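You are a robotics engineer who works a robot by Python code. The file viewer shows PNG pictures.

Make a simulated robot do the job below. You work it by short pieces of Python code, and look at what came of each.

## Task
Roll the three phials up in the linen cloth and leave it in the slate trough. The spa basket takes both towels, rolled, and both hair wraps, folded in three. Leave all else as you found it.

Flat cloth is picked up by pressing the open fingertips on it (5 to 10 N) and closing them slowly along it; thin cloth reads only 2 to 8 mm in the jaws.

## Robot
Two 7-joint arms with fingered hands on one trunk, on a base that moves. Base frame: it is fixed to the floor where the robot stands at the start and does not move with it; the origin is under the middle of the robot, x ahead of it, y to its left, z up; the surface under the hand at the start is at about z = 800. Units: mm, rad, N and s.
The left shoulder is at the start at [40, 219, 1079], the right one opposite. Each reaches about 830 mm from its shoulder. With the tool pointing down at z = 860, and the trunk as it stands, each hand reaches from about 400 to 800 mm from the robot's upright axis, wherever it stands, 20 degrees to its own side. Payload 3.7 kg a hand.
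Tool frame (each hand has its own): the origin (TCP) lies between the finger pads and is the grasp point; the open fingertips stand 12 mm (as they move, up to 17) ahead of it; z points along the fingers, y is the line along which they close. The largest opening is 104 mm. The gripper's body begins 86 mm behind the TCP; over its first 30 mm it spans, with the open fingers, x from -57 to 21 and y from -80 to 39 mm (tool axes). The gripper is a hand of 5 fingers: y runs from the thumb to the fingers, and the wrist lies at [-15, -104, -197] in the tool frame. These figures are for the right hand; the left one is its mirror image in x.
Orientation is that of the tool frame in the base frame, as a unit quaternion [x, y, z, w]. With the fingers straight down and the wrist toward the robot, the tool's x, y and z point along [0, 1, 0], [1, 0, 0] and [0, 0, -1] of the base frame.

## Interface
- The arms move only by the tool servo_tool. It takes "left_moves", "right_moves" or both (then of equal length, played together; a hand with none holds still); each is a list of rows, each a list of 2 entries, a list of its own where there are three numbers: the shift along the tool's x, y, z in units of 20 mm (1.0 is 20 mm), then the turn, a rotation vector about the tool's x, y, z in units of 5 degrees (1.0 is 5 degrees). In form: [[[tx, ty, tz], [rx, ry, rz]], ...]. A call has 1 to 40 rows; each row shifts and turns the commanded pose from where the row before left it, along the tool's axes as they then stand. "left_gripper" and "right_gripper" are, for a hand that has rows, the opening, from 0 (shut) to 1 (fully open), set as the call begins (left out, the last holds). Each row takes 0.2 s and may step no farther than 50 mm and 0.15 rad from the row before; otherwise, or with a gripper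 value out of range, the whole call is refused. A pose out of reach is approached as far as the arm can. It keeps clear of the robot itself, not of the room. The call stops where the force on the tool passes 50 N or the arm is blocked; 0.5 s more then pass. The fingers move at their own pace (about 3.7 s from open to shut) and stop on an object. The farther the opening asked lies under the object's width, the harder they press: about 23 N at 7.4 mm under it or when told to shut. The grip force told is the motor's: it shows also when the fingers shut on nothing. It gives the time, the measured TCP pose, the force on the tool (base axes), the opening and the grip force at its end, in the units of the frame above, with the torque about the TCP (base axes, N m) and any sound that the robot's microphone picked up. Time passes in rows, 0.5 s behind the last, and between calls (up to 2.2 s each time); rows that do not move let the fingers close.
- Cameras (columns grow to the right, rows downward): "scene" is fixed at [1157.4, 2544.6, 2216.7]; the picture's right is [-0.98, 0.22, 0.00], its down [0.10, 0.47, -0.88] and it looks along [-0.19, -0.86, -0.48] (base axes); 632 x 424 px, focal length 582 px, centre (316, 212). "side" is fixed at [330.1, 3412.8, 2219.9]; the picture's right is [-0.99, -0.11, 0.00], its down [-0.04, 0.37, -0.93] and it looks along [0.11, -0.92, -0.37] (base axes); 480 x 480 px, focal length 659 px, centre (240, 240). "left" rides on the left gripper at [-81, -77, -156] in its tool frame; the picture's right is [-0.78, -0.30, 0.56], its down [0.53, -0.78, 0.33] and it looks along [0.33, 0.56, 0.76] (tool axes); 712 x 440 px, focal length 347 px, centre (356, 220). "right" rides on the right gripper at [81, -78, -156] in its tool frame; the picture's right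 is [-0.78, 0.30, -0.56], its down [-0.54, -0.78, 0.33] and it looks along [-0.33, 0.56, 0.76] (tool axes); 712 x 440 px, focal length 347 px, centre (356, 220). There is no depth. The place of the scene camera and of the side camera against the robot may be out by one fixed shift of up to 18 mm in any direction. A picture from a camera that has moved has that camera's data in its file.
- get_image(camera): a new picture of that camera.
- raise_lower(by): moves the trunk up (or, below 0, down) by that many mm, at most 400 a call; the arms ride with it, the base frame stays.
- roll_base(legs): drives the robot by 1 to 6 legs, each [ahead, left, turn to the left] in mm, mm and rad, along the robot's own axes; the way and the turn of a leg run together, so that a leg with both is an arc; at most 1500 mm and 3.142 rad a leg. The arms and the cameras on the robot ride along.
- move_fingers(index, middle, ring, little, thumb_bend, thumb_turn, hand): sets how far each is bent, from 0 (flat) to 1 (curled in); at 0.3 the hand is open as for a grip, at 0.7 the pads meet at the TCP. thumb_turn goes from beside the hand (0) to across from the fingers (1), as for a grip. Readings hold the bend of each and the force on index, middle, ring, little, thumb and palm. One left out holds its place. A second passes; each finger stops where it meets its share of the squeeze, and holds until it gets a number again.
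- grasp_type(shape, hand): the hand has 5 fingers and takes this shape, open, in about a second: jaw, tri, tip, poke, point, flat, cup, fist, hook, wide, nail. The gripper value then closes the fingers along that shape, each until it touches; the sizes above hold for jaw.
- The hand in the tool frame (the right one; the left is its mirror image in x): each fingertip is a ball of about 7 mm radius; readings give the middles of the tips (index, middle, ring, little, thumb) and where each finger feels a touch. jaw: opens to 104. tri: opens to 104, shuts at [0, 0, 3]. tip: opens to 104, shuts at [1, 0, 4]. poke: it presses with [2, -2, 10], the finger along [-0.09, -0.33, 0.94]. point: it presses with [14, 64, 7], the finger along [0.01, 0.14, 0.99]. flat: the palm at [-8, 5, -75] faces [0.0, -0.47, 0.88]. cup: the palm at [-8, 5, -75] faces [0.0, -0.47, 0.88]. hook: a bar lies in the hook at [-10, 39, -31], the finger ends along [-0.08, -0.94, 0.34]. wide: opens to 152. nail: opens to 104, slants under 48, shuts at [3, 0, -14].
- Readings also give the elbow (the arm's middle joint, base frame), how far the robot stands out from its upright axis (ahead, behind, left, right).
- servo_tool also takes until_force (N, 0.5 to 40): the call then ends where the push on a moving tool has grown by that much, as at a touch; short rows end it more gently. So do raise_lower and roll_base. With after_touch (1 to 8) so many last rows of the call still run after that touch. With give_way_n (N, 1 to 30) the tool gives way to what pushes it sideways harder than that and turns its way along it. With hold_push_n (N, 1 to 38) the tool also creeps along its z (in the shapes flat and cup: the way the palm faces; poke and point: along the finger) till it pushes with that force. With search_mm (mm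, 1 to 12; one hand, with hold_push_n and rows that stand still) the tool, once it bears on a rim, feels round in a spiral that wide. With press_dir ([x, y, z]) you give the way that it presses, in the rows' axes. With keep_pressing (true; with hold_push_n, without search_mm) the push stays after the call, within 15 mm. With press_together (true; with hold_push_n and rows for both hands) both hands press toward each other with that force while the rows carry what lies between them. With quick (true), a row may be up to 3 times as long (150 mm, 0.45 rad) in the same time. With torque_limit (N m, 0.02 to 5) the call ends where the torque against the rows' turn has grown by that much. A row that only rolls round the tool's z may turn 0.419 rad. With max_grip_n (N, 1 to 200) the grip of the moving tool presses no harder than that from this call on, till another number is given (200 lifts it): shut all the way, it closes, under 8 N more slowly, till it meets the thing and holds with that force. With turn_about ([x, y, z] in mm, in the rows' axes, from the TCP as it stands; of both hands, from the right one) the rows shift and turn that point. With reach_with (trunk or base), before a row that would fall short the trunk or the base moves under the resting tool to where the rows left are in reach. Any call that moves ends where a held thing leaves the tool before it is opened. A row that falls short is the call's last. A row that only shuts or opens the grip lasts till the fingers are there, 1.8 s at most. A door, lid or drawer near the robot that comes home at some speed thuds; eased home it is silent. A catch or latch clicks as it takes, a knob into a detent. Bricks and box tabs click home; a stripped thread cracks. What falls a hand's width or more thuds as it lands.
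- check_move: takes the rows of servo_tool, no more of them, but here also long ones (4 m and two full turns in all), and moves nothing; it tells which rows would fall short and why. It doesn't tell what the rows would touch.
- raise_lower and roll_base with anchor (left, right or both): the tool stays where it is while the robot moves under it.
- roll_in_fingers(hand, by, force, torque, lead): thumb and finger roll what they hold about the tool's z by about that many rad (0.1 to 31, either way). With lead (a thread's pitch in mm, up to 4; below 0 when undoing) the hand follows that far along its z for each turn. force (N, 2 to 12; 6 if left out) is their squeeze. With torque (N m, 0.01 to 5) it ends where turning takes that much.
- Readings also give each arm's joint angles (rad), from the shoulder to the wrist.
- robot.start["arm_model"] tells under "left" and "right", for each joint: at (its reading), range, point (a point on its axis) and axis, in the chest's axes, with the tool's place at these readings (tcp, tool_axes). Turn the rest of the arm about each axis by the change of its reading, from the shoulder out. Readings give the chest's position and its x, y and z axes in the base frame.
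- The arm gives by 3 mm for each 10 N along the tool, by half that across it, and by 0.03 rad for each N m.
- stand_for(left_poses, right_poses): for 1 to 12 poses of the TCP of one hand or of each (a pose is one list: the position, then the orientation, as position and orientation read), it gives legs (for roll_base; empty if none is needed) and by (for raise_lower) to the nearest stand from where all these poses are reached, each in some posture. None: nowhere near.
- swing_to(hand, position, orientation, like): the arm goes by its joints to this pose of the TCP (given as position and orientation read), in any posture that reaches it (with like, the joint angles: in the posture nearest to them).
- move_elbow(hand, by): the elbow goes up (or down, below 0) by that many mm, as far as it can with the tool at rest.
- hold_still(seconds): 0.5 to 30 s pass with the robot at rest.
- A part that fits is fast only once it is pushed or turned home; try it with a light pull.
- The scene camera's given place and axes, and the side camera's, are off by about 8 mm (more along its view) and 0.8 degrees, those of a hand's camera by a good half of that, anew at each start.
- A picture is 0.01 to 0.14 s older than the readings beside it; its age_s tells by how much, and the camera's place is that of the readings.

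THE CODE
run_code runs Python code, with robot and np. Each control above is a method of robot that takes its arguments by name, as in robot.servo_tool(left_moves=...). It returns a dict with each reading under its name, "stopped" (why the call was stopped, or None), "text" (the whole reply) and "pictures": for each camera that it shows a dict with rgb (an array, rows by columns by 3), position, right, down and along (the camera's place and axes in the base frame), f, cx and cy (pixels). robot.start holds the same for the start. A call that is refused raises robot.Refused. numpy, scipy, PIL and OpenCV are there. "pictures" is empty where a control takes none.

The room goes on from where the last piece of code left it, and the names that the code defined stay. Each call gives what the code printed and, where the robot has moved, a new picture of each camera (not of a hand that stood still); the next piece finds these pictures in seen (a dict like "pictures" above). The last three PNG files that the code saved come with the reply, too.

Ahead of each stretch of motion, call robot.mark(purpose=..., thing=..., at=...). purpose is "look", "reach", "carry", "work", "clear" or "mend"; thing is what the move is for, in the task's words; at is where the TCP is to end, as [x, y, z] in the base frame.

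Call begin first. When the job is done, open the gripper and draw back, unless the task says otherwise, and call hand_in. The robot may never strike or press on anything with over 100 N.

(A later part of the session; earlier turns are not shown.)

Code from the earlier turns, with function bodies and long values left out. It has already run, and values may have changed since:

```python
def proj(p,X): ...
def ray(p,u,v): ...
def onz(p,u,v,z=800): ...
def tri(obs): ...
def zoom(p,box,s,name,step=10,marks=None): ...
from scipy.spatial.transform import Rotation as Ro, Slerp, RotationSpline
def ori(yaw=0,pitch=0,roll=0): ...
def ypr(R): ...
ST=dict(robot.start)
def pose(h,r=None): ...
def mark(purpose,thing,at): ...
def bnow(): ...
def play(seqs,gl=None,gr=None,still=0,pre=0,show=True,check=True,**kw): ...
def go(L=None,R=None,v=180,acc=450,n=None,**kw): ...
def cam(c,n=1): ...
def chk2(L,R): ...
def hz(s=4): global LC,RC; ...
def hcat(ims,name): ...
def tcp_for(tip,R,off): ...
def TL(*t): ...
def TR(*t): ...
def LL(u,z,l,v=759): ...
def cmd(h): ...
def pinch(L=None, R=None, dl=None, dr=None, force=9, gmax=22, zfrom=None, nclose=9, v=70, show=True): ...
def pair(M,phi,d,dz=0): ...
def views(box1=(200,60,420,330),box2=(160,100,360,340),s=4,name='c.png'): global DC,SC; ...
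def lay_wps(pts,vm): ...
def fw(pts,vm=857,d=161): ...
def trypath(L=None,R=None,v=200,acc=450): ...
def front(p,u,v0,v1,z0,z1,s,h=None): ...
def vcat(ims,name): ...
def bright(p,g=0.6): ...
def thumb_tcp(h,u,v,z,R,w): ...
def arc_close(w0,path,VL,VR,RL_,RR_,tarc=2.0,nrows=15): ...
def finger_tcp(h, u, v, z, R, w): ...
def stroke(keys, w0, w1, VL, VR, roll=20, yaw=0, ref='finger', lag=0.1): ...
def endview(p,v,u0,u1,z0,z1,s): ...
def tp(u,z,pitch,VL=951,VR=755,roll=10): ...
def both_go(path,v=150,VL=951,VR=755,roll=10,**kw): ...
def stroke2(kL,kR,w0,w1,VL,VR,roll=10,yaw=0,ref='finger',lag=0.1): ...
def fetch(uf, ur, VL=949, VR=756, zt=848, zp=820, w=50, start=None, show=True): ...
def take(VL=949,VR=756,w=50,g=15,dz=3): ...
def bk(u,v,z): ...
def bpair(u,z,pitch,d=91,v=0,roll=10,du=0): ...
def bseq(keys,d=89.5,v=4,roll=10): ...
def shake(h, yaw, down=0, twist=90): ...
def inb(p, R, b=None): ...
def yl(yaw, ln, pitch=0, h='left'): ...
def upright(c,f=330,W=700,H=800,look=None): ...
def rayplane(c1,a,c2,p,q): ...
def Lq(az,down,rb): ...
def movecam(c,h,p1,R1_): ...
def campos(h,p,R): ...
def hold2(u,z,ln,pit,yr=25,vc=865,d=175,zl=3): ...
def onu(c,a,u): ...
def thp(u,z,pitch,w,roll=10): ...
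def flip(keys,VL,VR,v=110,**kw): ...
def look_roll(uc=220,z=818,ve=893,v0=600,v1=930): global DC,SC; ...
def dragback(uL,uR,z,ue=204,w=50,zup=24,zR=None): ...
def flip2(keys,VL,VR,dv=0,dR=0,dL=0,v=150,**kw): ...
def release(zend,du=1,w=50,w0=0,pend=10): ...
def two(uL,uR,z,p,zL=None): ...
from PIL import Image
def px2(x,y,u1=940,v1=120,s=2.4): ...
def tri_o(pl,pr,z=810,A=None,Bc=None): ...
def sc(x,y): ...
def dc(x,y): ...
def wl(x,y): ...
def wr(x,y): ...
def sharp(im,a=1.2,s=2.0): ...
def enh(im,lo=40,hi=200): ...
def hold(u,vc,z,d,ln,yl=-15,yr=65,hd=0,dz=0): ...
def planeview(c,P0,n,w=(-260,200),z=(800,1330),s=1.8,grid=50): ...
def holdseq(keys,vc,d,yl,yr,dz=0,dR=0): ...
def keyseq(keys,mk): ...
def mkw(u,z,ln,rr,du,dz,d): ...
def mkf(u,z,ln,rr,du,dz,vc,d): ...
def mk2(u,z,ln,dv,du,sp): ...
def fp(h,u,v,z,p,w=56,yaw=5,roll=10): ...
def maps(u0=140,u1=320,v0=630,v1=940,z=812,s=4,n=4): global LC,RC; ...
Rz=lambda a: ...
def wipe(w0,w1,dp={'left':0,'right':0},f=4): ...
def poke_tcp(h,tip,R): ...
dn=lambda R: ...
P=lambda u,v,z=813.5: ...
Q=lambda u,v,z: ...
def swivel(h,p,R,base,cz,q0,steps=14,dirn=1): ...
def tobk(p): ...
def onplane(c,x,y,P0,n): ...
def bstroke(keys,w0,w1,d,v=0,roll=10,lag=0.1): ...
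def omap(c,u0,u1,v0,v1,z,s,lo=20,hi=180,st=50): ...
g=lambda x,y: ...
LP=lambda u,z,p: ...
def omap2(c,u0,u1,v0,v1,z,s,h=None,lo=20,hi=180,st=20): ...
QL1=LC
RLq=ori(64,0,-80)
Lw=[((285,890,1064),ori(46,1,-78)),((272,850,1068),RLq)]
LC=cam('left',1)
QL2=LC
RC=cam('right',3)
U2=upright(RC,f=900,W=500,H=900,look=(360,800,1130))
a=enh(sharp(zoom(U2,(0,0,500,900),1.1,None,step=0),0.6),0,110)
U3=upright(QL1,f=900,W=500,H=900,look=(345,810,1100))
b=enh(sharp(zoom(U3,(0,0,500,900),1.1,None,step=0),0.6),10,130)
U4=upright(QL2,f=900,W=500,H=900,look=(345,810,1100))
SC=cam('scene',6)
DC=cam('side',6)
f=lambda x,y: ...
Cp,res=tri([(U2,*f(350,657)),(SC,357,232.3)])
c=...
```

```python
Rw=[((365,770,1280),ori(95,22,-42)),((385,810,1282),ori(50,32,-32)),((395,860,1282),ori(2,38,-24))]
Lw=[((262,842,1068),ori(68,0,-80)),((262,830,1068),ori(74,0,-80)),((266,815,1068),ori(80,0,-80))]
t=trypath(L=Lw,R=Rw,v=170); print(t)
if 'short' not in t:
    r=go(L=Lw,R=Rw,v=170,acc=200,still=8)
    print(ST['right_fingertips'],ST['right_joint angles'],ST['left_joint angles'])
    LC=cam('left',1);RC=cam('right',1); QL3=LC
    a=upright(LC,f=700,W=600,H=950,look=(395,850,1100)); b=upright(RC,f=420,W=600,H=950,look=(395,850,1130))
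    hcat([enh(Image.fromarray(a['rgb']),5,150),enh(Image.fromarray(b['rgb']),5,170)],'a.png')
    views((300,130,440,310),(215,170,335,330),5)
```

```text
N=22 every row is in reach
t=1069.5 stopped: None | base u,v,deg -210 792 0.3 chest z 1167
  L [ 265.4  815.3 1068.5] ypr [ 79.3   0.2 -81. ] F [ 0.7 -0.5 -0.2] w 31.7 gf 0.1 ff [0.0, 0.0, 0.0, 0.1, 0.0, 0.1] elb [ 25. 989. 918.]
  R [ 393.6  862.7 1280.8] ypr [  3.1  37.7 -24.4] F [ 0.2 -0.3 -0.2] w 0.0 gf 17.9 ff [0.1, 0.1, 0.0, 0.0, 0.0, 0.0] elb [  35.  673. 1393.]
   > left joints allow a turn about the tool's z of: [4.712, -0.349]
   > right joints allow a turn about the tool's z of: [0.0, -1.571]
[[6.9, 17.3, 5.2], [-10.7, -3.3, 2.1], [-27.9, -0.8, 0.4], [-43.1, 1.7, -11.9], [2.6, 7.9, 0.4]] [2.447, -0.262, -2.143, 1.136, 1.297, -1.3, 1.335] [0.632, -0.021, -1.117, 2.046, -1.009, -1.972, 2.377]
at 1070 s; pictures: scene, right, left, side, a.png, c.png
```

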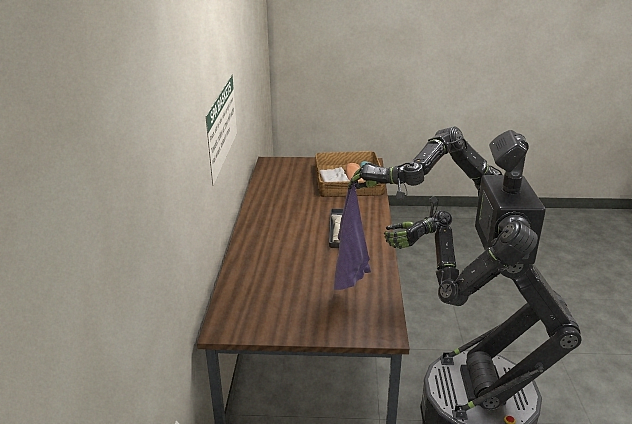

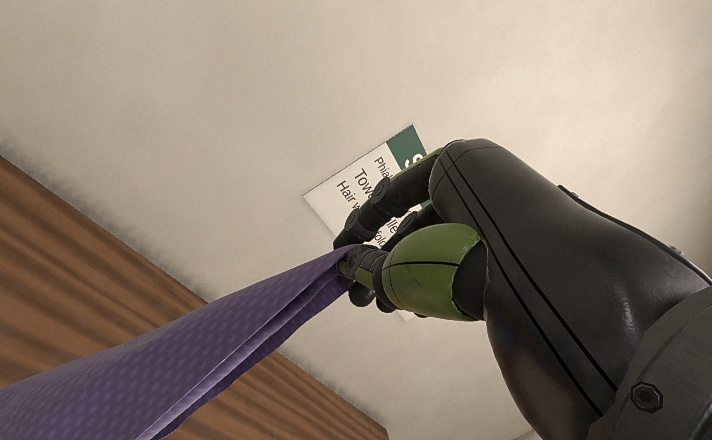

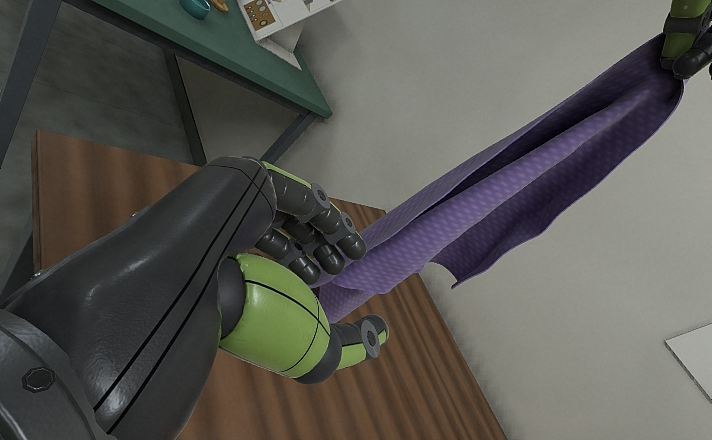

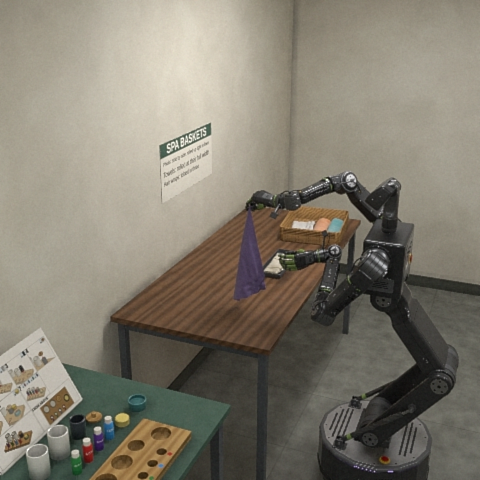

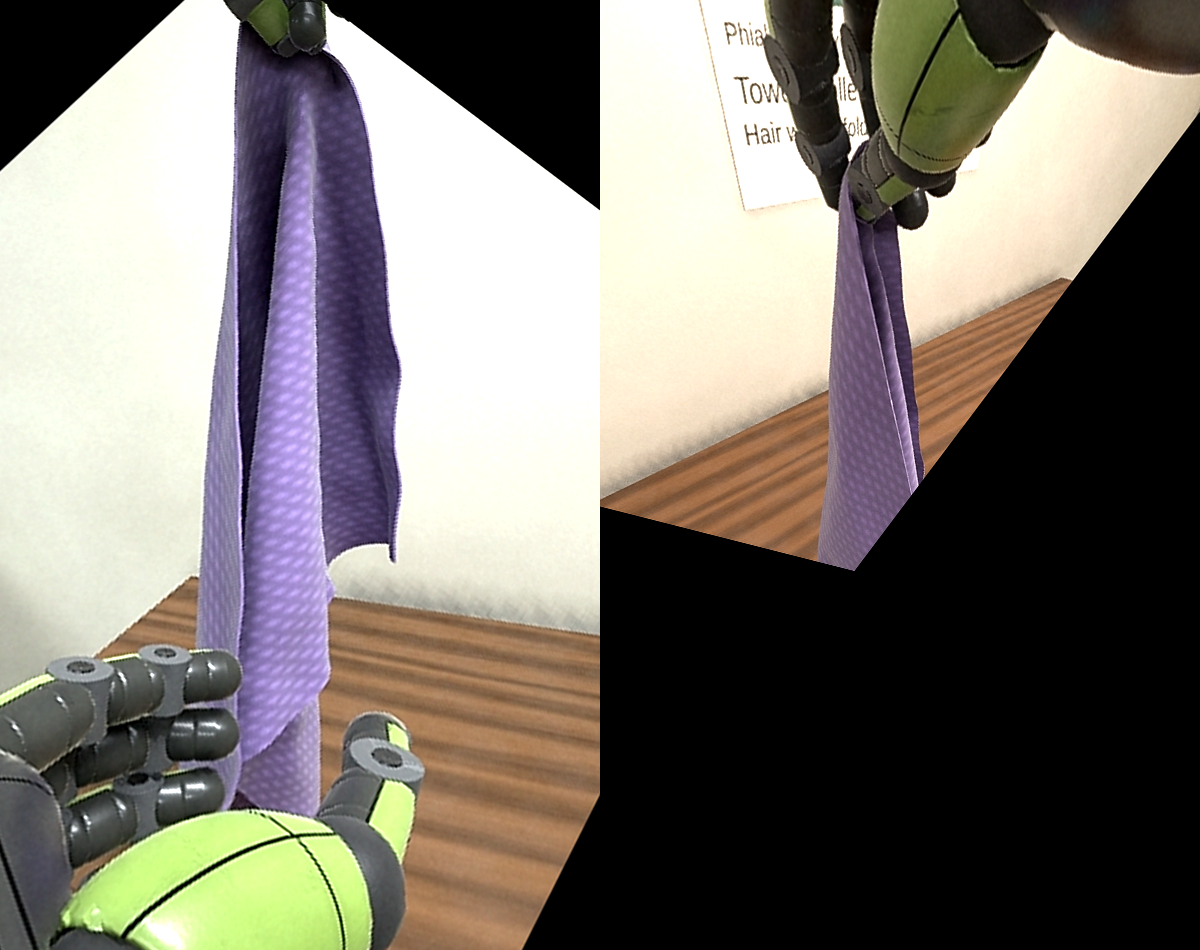

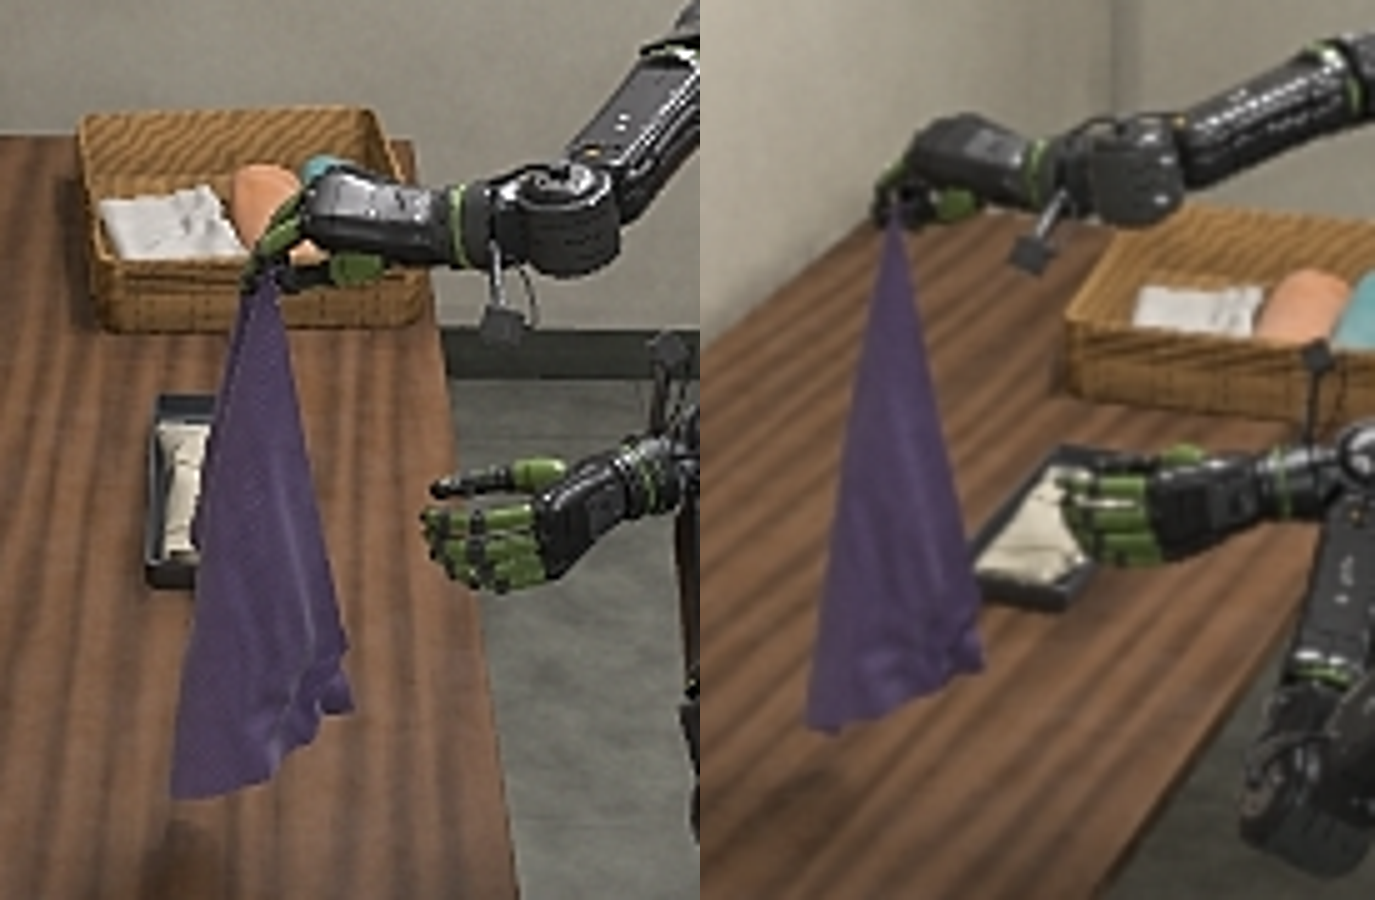

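```python
LC=cam('left',1);RC=cam('right',1); QL3=LC; QR4=RC
enh(sharp(zoom(LC,(380,190,600,330),5,None,step=20),0.6),5,140).save('a.png')
enh(sharp(zoom(RC,(130,240,370,440),4.5,None,step=20),0.6),5,140).save('b.png')
G=pose('right')[0]; d=ray(LC,452,288); o=LC['position']; print(o.round())
for t in(260,280,300,320,340,360): X=o+t*d; print(t,X.round(),round(np.linalg.norm(X-G)),proj(RC,X).round(),proj(SC,X).round(1))
```

```text
[ 112.  766. 1173.]
260 [ 352.  802. 1081.] 213 [141. 547.] [364.  227.6]
280 [ 371.  805. 1074.] 216 [136. 514.] [359.2 229.4]
300 [ 389.  807. 1067.] 221 [132. 485.] [354.3 231.3]
320 [ 408.  810. 1060.] 227 [128. 460.] [349.5 233.1]
340 [ 426.  813. 1053.] 236 [125. 437.] [344.7 234.9]
360 [ 445.  816. 1046.] 245 [122. 416.] [339.9 236.7]
at 1070 s; pictures: a.png, b.png
```

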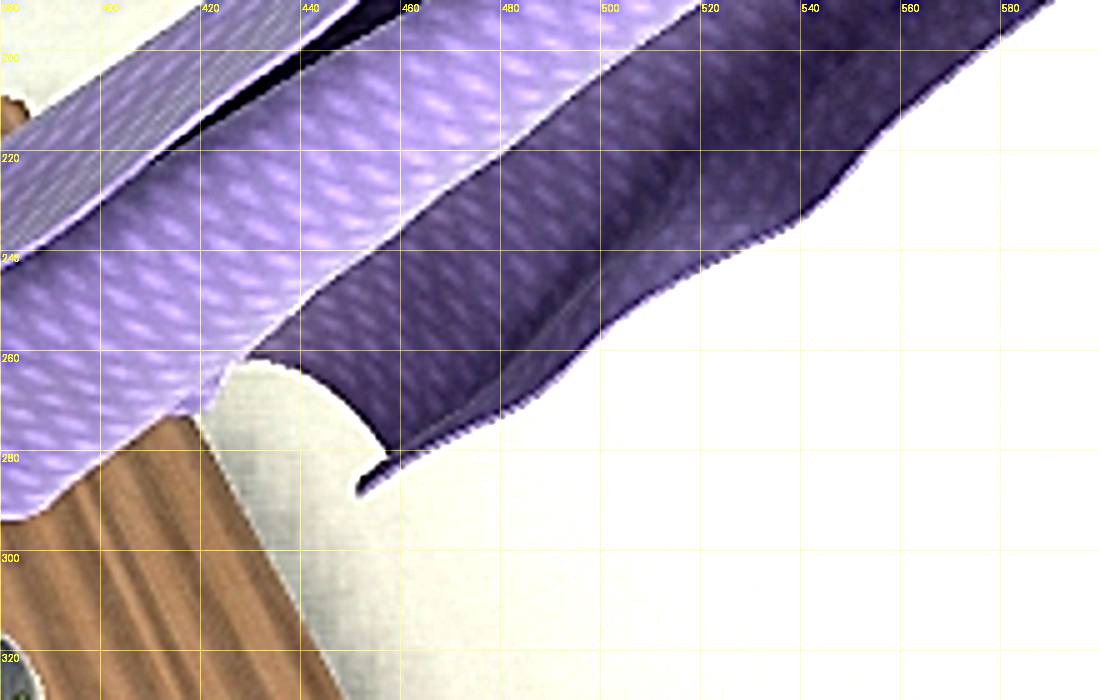

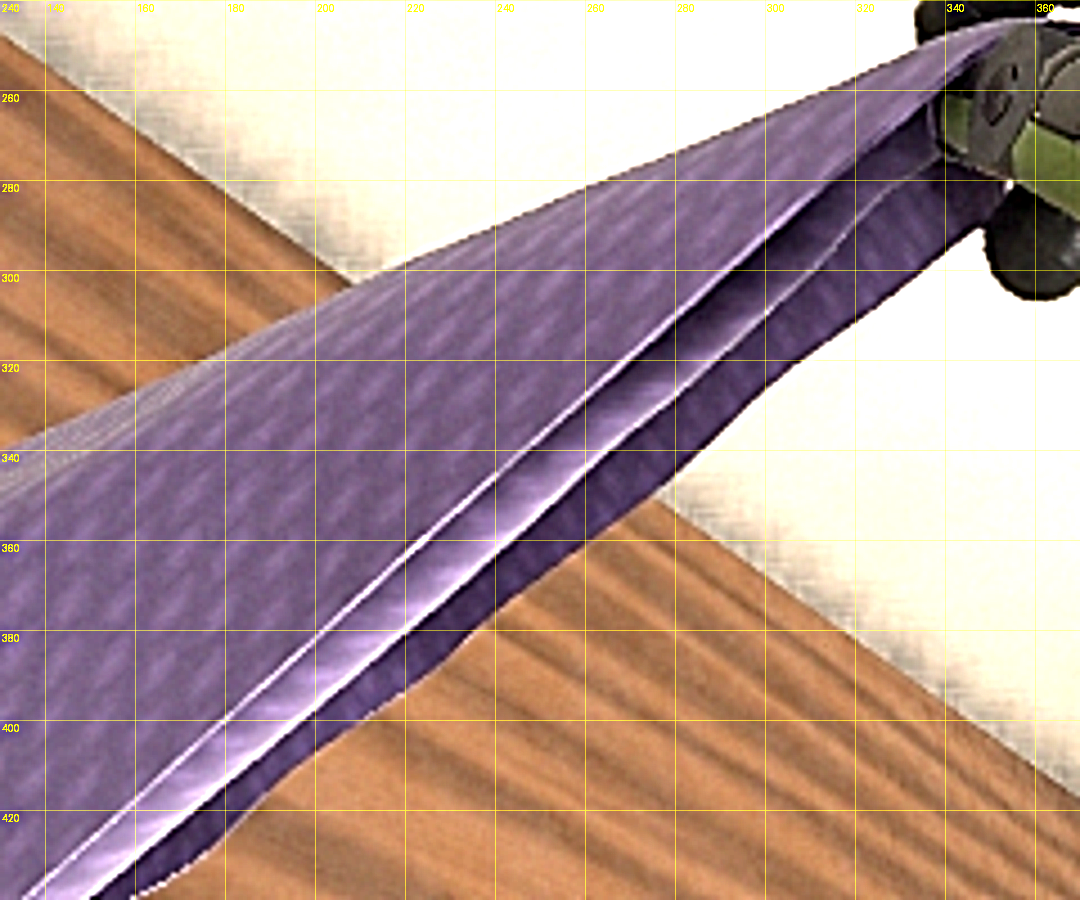

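```python
print(tri([(LC,541,232.5),(RC,178,426.5)]))
print(rayplane(LC,(541,232.5),RC,(200,406),(170,432)).round())
for px in((428,261),(445,267)): print('bottom edge',[onz(LC,*px,z).round() for z in(1050,1058)])
for px in((470,225),(450,245)): print('flute',[onplane(LC,*px,(u,0,0),np.array([1.,0,0])).round() for u in(370,400)])
for yaw in(84,92,100):
    RLq=ori(yaw,0,-84); a=np.radians(yaw-90); e=np.array([np.cos(a),np.sin(a),0])
    tgt=np.array([420,812,1087.])
    print(yaw,trypath(L=[(tgt-e*80,RLq),(tgt,RLq)],v=120)[:300])
```

```text
(array([ 397.4,  818.4, 1136.3]), [np.float64(13.60793465647934), np.float64(13.607934656479387)])
[ 418.  812. 1144.]
bottom edge [array([ 417.,  844., 1050.]), array([ 397.,  839., 1058.])]
bottom edge [array([ 448.,  837., 1050.]), array([ 426.,  832., 1058.])]
flute [array([ 370.,  836., 1113.]), array([ 400.,  845., 1106.])]
flute [array([ 370.,  833., 1091.]), array([ 400.,  840., 1082.])]
84 N=8 every row is in reach
92 N=9 every row is in reach
100 N=10 left hand would fall short: row 5 (row 5: the arm would meet the robot's body; short by 6.0 mm and 0.017 rad; another posture of the arm reaches the last pose; with reach_with the robot looks for a place from which the rows are in reach)
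at 1070 s; pictures: scene, side
```

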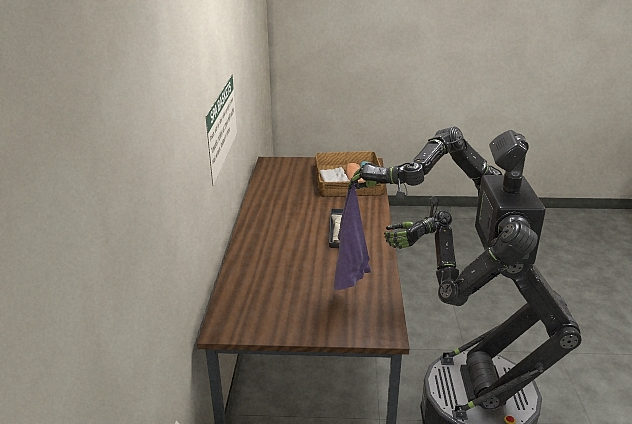

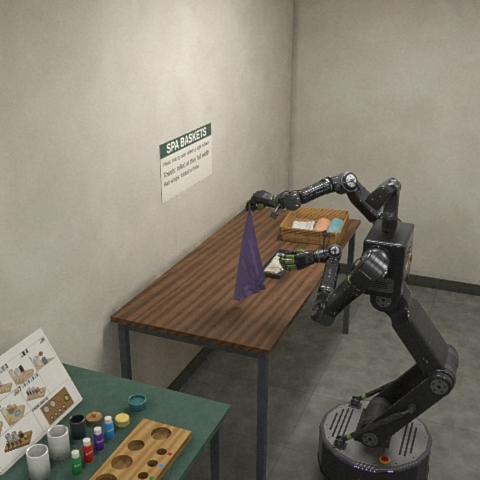

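```python
mark('reach','purple hair wrap',(430,805,1082))
RLq=ori(92,0,-86)
r=go(L=[((310,803,1078),ori(87,0,-83)),((352,798,1082),RLq)],v=110,acc=300,gl=26/104,still=2)
LC=cam('left',1); QL4=LC
enh(sharp(zoom(LC,(280,130,560,380),4,None,step=20),0.6),5,140).save('a.png')
print(ST['left_joint angles'])
```

```text
t=1071.2 stopped: None | base u,v,deg -210 792 0.3 chest z 1167
  L [ 351.3  797.1 1083.3] ypr [ 91.3   0.1 -86.8] F [ 0.7 -1.  -0.1] w 24.8 gf 0.0 ff [0.0, 0.0, 0.0, 0.0, 0.0, 0.0] elb [ 82. 955. 981.]
  R [ 393.5  862.6 1281.1] ypr [  3.1  37.7 -24.4] F [ 0.4 -0.2 -0.4] w 0.0 gf 17.8 ff [0.1, 0.0, 0.0, 0.0, 0.0, 0.0] elb [  34.  673. 1393.]
   > left joints allow a turn about the tool's z of: [4.538, -0.524]
[0.906, -0.129, -1.145, 1.543, -0.883, -2.012, 2.697]
at 1072 s; pictures: scene, left, side, a.png
```

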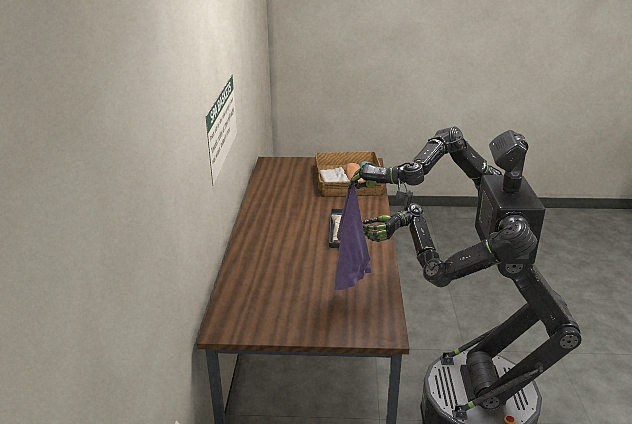

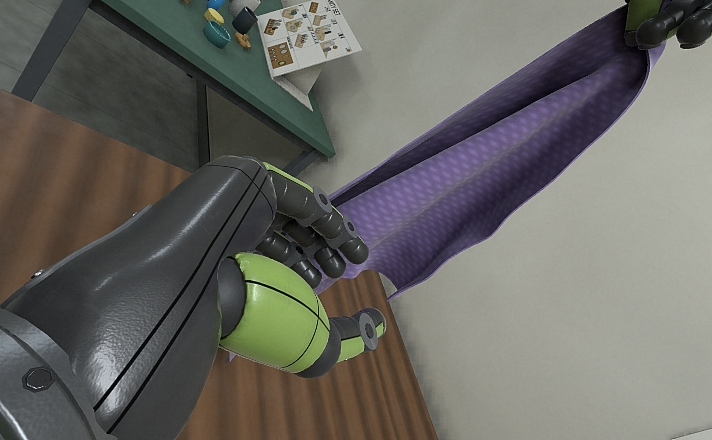

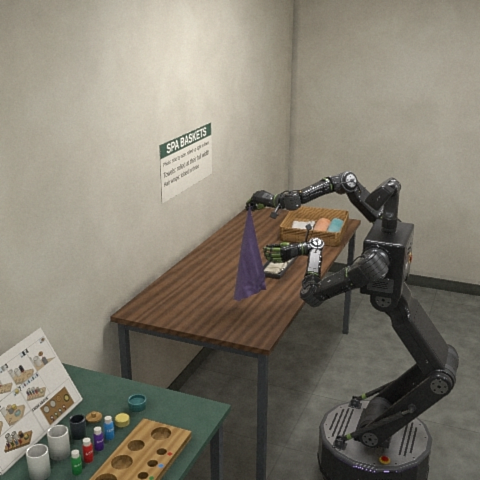

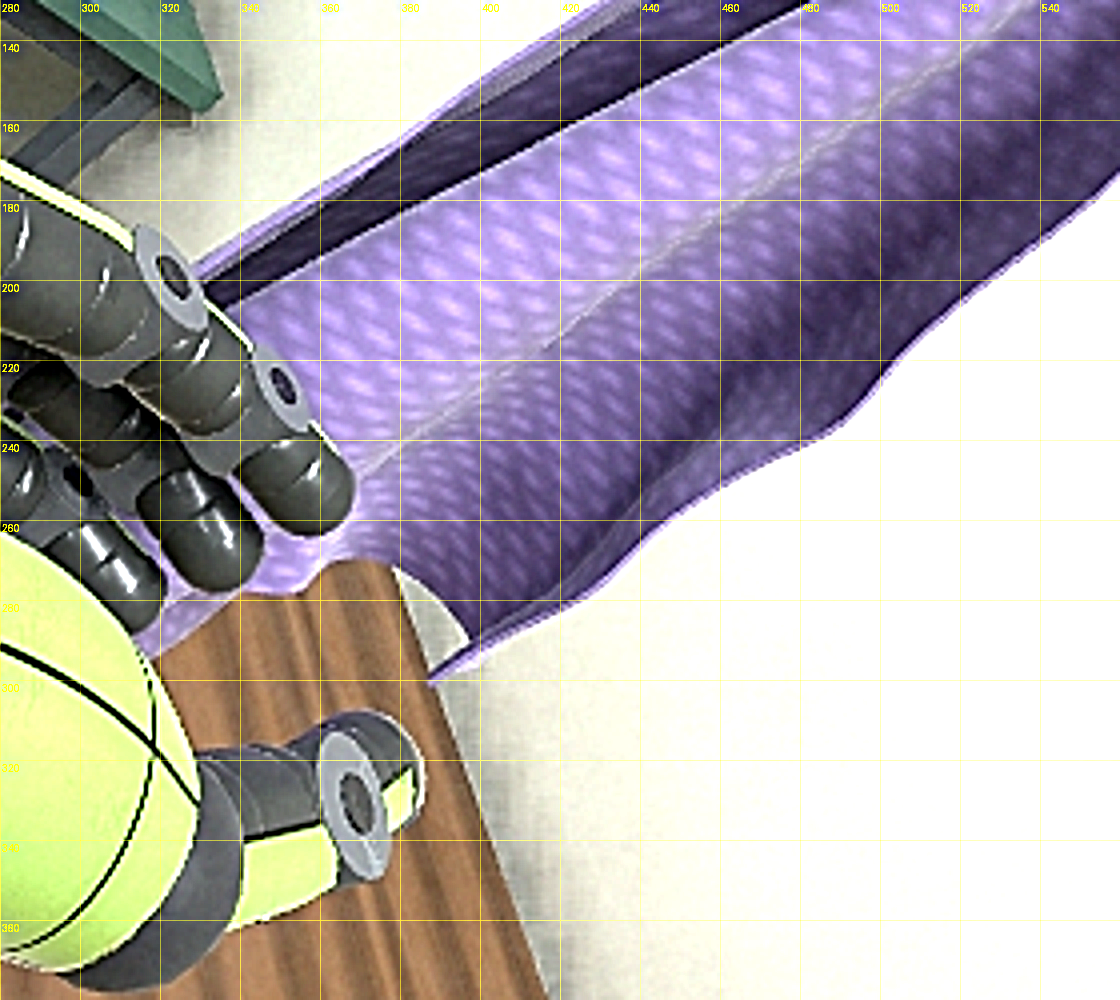

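```python
print('C',tri([(QL3,452,288.5),(QL4,387,300.5)]))
print('bump',tri([(QL3,541,232.5),(QL4,487,239)]))
print('bump2',tri([(QL3,484,271),(QL4,425,280)]))
for px in((395,287),(385,275),(375,271),(363,271),(355,278),(340,278)):
    print(px,[onz(QL4,*px,z).round() for z in(1048,1056)])
print(rayplane(QL4,(385,275),QL3,(440,264),(452,274)).round(), QL4['position'].round())
for i in range(2):
    c=cam('left',1); Image.fromarray(c['rgb'].astype(np.uint8)).crop((340,240,440,340)).resize((500,500),Image.BICUBIC).save('ab'[i]+'.png')
```

```text
C (array([ 425.1,  813.2, 1056. ]), [np.float64(2.7973656034710674), np.float64(2.7973656034709484)])
bump (array([ 418.9,  811.9, 1144.7]), [np.float64(0.6335874938448881), np.float64(0.6335874938446903)])
bump2 (array([ 423. ,  811. , 1090.8]), [np.float64(3.0309011863887374), np.float64(3.030901186389003)])
(395, 287) [array([ 471.,  841., 1048.]), array([ 453.,  833., 1056.])]
(385, 275) [array([ 460.,  851., 1048.]), array([ 444.,  842., 1056.])]
(375, 271) [array([ 444.,  851., 1048.]), array([ 429.,  843., 1056.])]
(363, 271) [array([ 424.,  846., 1048.]), array([ 410.,  838., 1056.])]
(355, 278) [array([ 409.,  836., 1048.]), array([ 395.,  828., 1056.])]
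(340, 278) [array([ 389.,  831., 1048.]), array([ 377.,  824., 1056.])]
[3380. 2360. -358.] [ 201.  717. 1173.]
at 1072 s; pictures: a.png, b.png
```

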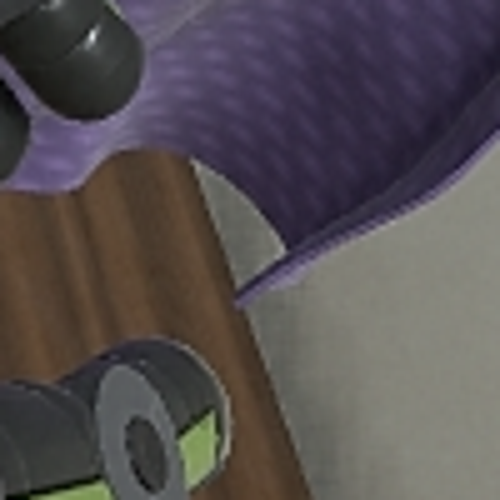

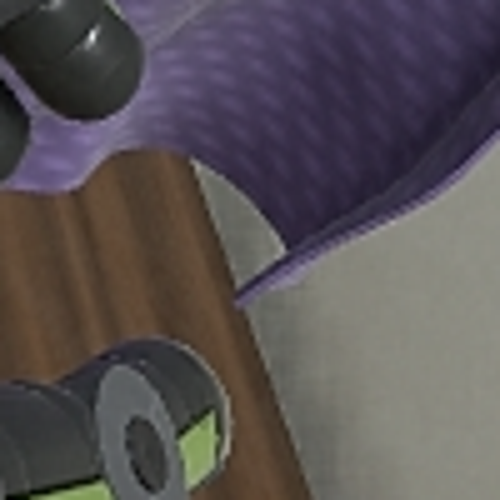

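```python
RLq=ori(95,0,-86)
Lw=[((392,799,1081),ori(93,0,-86)),((420,808,1080),RLq),((440,814,1080),RLq)]
t=trypath(L=Lw,v=70); print(t)
if 'short' not in t:
    r=go(L=Lw,v=70,acc=200,still=2)
    LC=cam('left',1); QL5=LC
    enh(sharp(zoom(LC,(250,150,520,400),4,None,step=20),0.6),5,140).save('a.png')
    print(ST['left_joint angles'])
```

```text
N=8 every row is in reach
t=1073.9 stopped: None | base u,v,deg -210 792 0.3 chest z 1167
  L [ 440.7  813.5 1081.8] ypr [ 94.6  -0.3 -86.8] F [ 0.4 -0.8 -0.3] w 24.8 gf 0.1 ff [0.0, 0.0, 0.1, 0.0, 0.0, 0.0] elb [ 123.  957. 1055.]
  R [ 393.7  862.5 1280.9] ypr [  3.1  37.7 -24.4] F [ 0.5 -0.2 -0.2] w 0.0 gf 18.3 ff [0.0, 0.1, 0.0, 0.0, 0.1, 0.1] elb [  34.  673. 1394.]
   > left joints allow a turn about the tool's z of: [4.014, -0.349]
[1.185, -0.12, -1.299, 1.154, -0.475, -1.913, 3.007]
at 1075 s; pictures: scene, left, side, a.png
```

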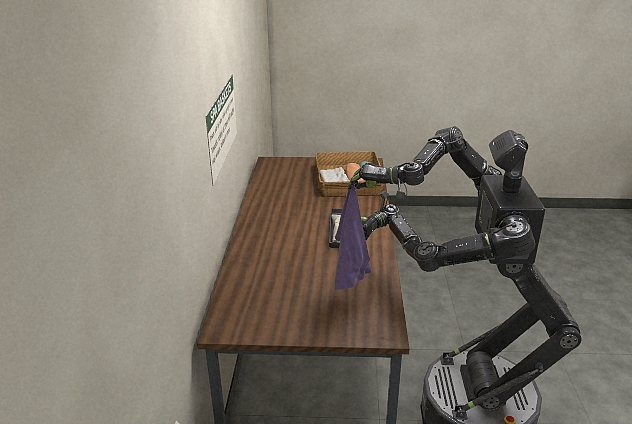

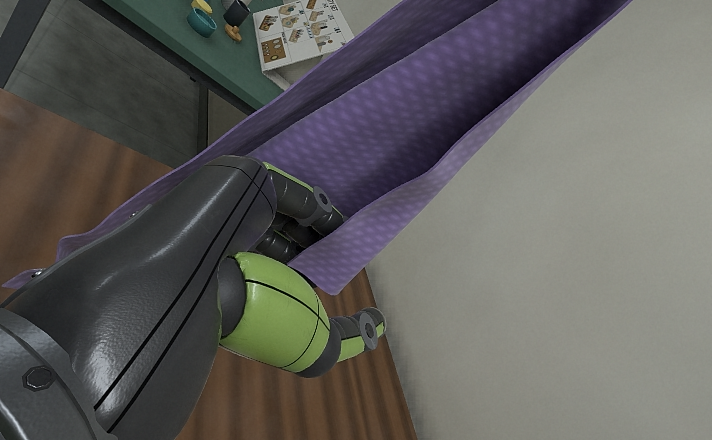

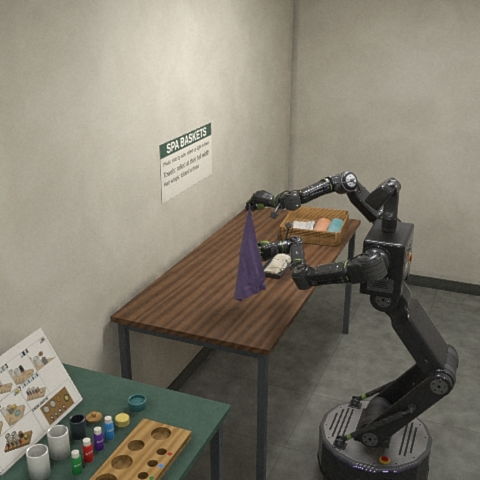

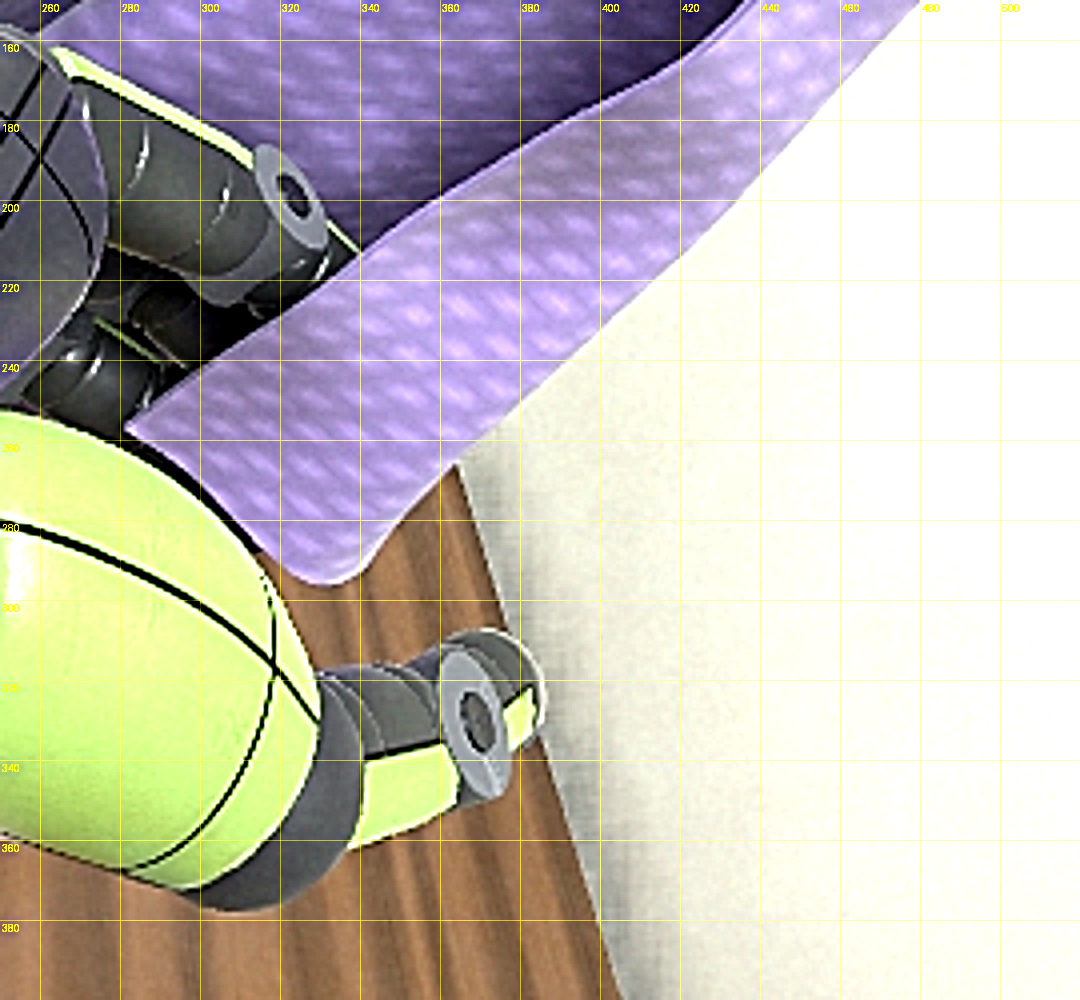

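```python
p,R=pose('left')
for y in(0,5,10):
    print(y,[(R.T@(onplane(LC,*px,p+R[:,1]*y,R[:,1])-p)).round() for px in((281,257),(340,213),(420,165),(315,287))])
print(tri([(QL4,387,300.5),(QL5,281,257)]))
```

```text
0 [array([ -1.,   0., -60.]), array([-34.,  -0., -61.]), array([-68.,  -0., -57.]), array([ 11.,  -0., -25.])]
5 [array([  4.,   5., -54.]), array([-31.,   5., -55.]), array([-67.,   5., -51.]), array([ 17.,   5., -16.])]
10 [array([  9.,  10., -48.]), array([-28.,  10., -49.]), array([-66.,  10., -44.]), array([23., 10., -8.])]
(array([ 369.6,  794. , 1092.2]), [np.float64(6.535788051308257), np.float64(6.535788051308457)])
at 1075 s; pictures: none, as the robot has not moved
```

```python
p0,R0_=cmd('left')
r=play({'left':[(p0+R0_@np.array([-2,2,-8])*s,R0_) for s in(.4,.8,1)]},gl=0,still=4,max_grip_n=14)
print(ST['left_fingertips'])
LC=cam('left',1)
enh(sharp(zoom(LC,(250,150,520,400),4,None,step=0),0.6),5,140).save('a.png')
p,R=pose('left')
print([(R.T@(onplane(LC,*px,p+R[:,1]*2,R[:,1])-p)).round() for px in((300,265),(340,230))])
print(np.linalg.norm(pose('left')[0]-pose('right')[0]))
```

```text
t=1078.8 stopped: None | base u,v,deg -210 792 0.3 chest z 1167
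  L [ 432.7  814.6 1084.4] ypr [ 94.6  -0.3 -86.8] F [ 0.5 -0.6  0.6] w 0.0 gf 14.2 ff [0.0, 0.0, 0.1, 0.0, 0.1, 0.0] elb [ 123.  961. 1053.]
  R [ 393.7  862.5 1280.6] ypr [  2.9  37.5 -24.4] F [ 0.3 -0.5 -1. ] w 0.0 gf 18.0 ff [0.0, 0.0, 0.1, 0.1, 0.1, 0.1] elb [  34.  673. 1394.]
   > left joints allow a turn about the tool's z of: [4.014, -0.349]
[[-9.3, 2.8, 4.3], [10.9, 3.5, 3.6], [26.8, 0.4, 1.2], [43.6, 0.9, -11.4], [0.6, -8.4, 3.4]]
[array([  1.,   2., -45.]), array([-26.,   2., -50.])]
205.7224586670107
at 1080 s; pictures: scene, left, side, a.png
```

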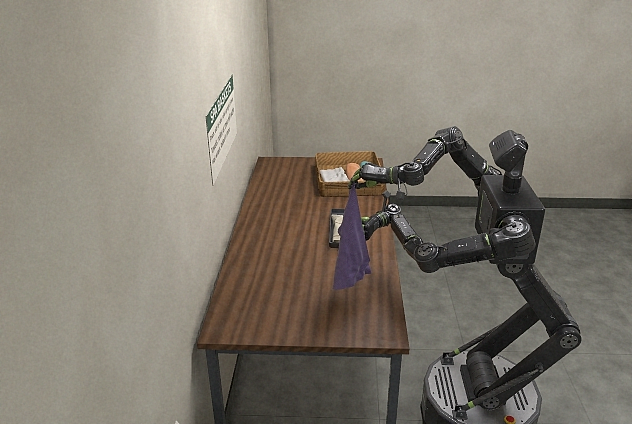

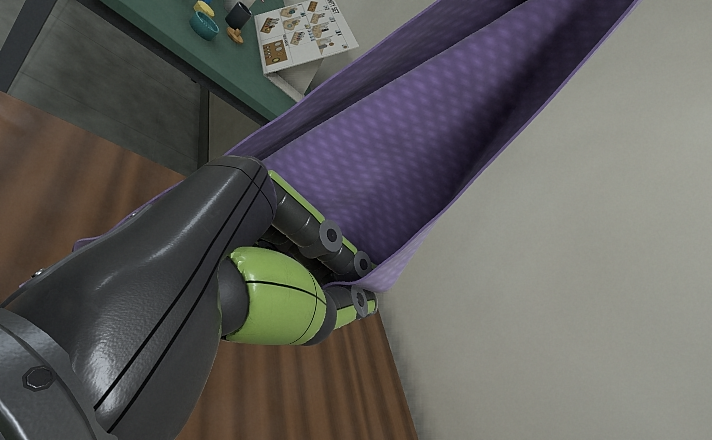

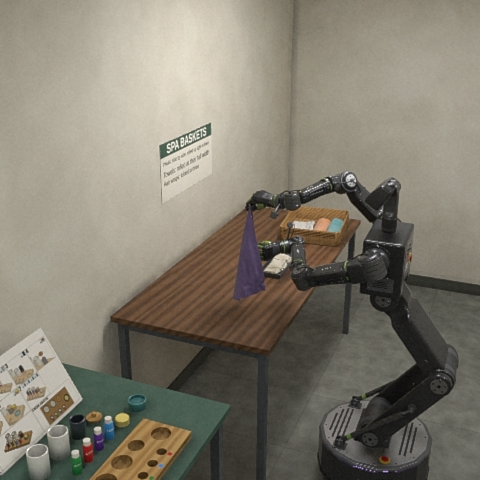

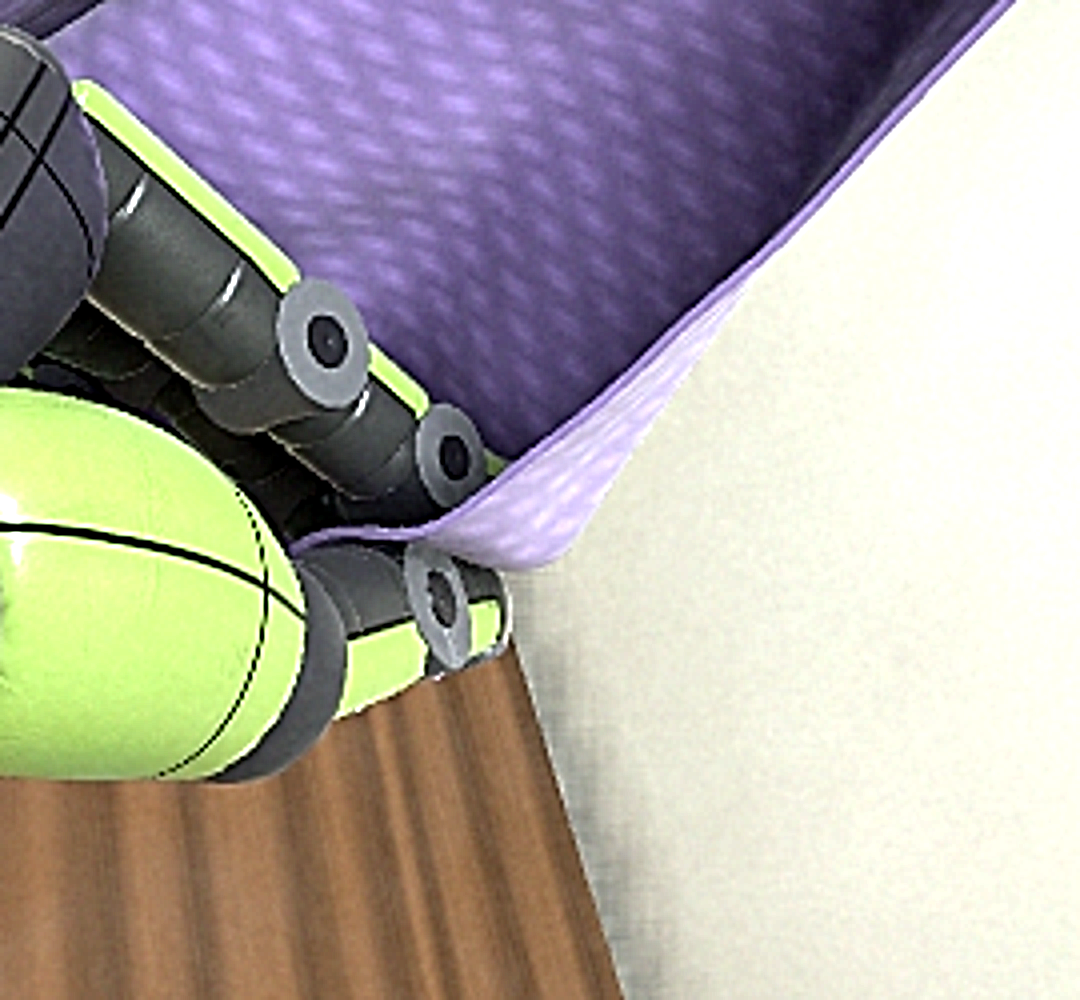

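```python
def Rv(l): return Ro.from_euler('y',-l,degrees=True).as_matrix()
def RRo(l,yaw=-70,pit=-30): return Rv(l)@ori(yaw,pit,0)
def RLo(l,rl=-30): return Rv(l)@ori(0,0,rl)
pr0,Rr0=cmd('right'); pl0,Rl0=cmd('left')
for Rend in(RRo(45),RRo(50,-55,-30),RRo(45,-45,-25),RRo(35,-60,-15)):
    sr=Slerp([0,1],Ro.from_matrix([Rr0,Rend]))
    Rp=[(420,830,1275),(425,770,1262),(405,720,1252),(375,690,1245)]
    Ld=[(-100,-8,-175),(-100,108,-138),(-40,185,-70),(0,202,0)]
    Lo=[ori(72,0,-80),ori(42,12,-68),ori(16,28,-50),RLo(38,-32)]
    Rw=[(np.array(p,float),sr(s).as_matrix()) for p,s in zip(Rp,(.2,.5,.8,1))]
    Lw=[(np.array(p,float)+np.array(d)*202/np.linalg.norm(d),o) for p,d,o in zip(Rp,Ld,Lo)]
    print(ypr(Rend).round(),'x',Rend[:,0].round(2),'z',Rend[:,2].round(2),trypath(L=Lw,R=Rw,v=150,acc=250)[:260])
    print('  cams',[int(np.linalg.norm(campos('left',*a)-campos('right',*b))) for a,b in zip(Lw,Rw)],'Lcam-Rwrist',[int(np.linalg.norm(campos('left',*a)-(b[0]+b[1]@np.array([-15,-104,-197])))) for a,b in zip(Lw,Rw)])
```

```text
[-55.  -8.  42.] x [0.7 0.3 0.7] z [ 0.5  0.5 -0.7] N=23 every row is in reach
  cams [263, 222, 235, 240] Lcam-Rwrist [206, 191, 230, 236]
[-45.   3.  39.] x [0.5 0.6 0.6] z [ 0.5  0.4 -0.8] N=23 every row is in reach
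  cams [256, 203, 209, 210] Lcam-Rwrist [201, 185, 228, 236]
[-40.   9.  30.] x [0.5 0.7 0.5] z [ 0.4  0.3 -0.8] N=23 every row is in reach
  cams [254, 197, 194, 190] Lcam-Rwrist [202, 183, 221, 225]
[-57.   4.  30.] x [0.7 0.5 0.5] z [ 0.5  0.2 -0.9] N=23 every row is in reach
  cams [263, 213, 206, 201] Lcam-Rwrist [207, 177, 197, 192]
at 1080 s; pictures: scene, side
```

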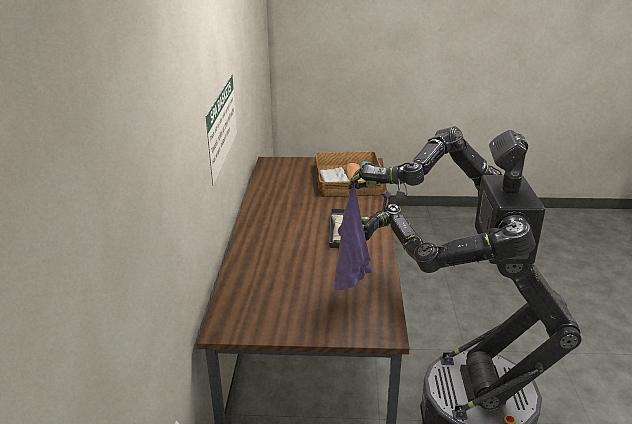

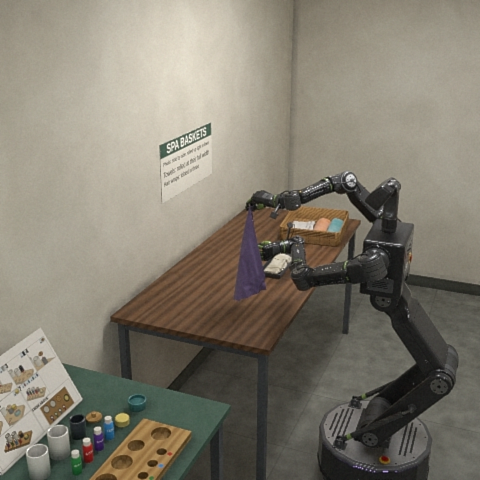

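```python
Rend=RRo(42,-65,-28); sr=Slerp([0,1],Ro.from_matrix([Rr0,Rend]))
Rp=[(420,830,1275),(425,770,1262),(400,720,1254),(360,690,1248)]
Rw=[(np.array(p,float),sr(s).as_matrix()) for p,s in zip(Rp,(.2,.5,.8,1))]
Lw=[(np.array(p,float)+np.array(d)*rad/np.linalg.norm(d),o) for p,d,o,rad in zip(Rp,Ld,Lo,(194,194,197,202))]
mark('work','purple hair wrap',(360,791,1248))
r=go(L=Lw,R=Rw,v=160,acc=250,still=6)
for h in('left','right'): print(ST[h+'_fingertips'],ST[h+'_joint angles'])
LC=cam('left',1);RC=cam('right',1)
views((290,130,430,340),(200,160,320,330),4.5)
```

```text
t=1086.0 stopped: None | base u,v,deg -210 792 0.3 chest z 1167
  L [ 356.7  892.2 1246.2] ypr [ -0.3  39.1 -32.7] F [ 1.1 -3.4 -0.8] w 0.0 gf 13.9 ff [0.0, 0.0, 0.1, 0.1, 0.1, 0.0] elb [  56. 1235. 1156.]
  R [ 361.4  689.7 1249.6] ypr [-52.7  -5.7  37.2] F [-0.1  2.9  0.3] w 0.0 gf 17.7 ff [0.0, 0.0, 0.0, 0.0, 0.0, 0.0] elb [  78.  431. 1313.]
   > left joints allow a turn about the tool's z of: [0.524, -2.269]
   > right joints allow a turn about the tool's z of: [1.571, -3.84]
[[-9.1, 0.0, 2.8], [11.2, 4.1, 4.7], [26.8, 0.4, 1.2], [43.6, 0.9, -11.4], [1.8, -6.0, 3.3]] [1.466, 0.826, -0.951, 1.977, 0.819, -0.953, 1.199]
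[[6.7, 18.0, 4.6], [-11.0, -5.3, 2.0], [-27.9, -0.8, 0.4], [-43.1, 1.7, -11.9], [2.6, 7.9, 0.4]] [2.107, 0.534, -1.504, 1.613, 1.279, -1.635, 2.201]
at 1089 s; pictures: scene, right, left, side, c.png
```

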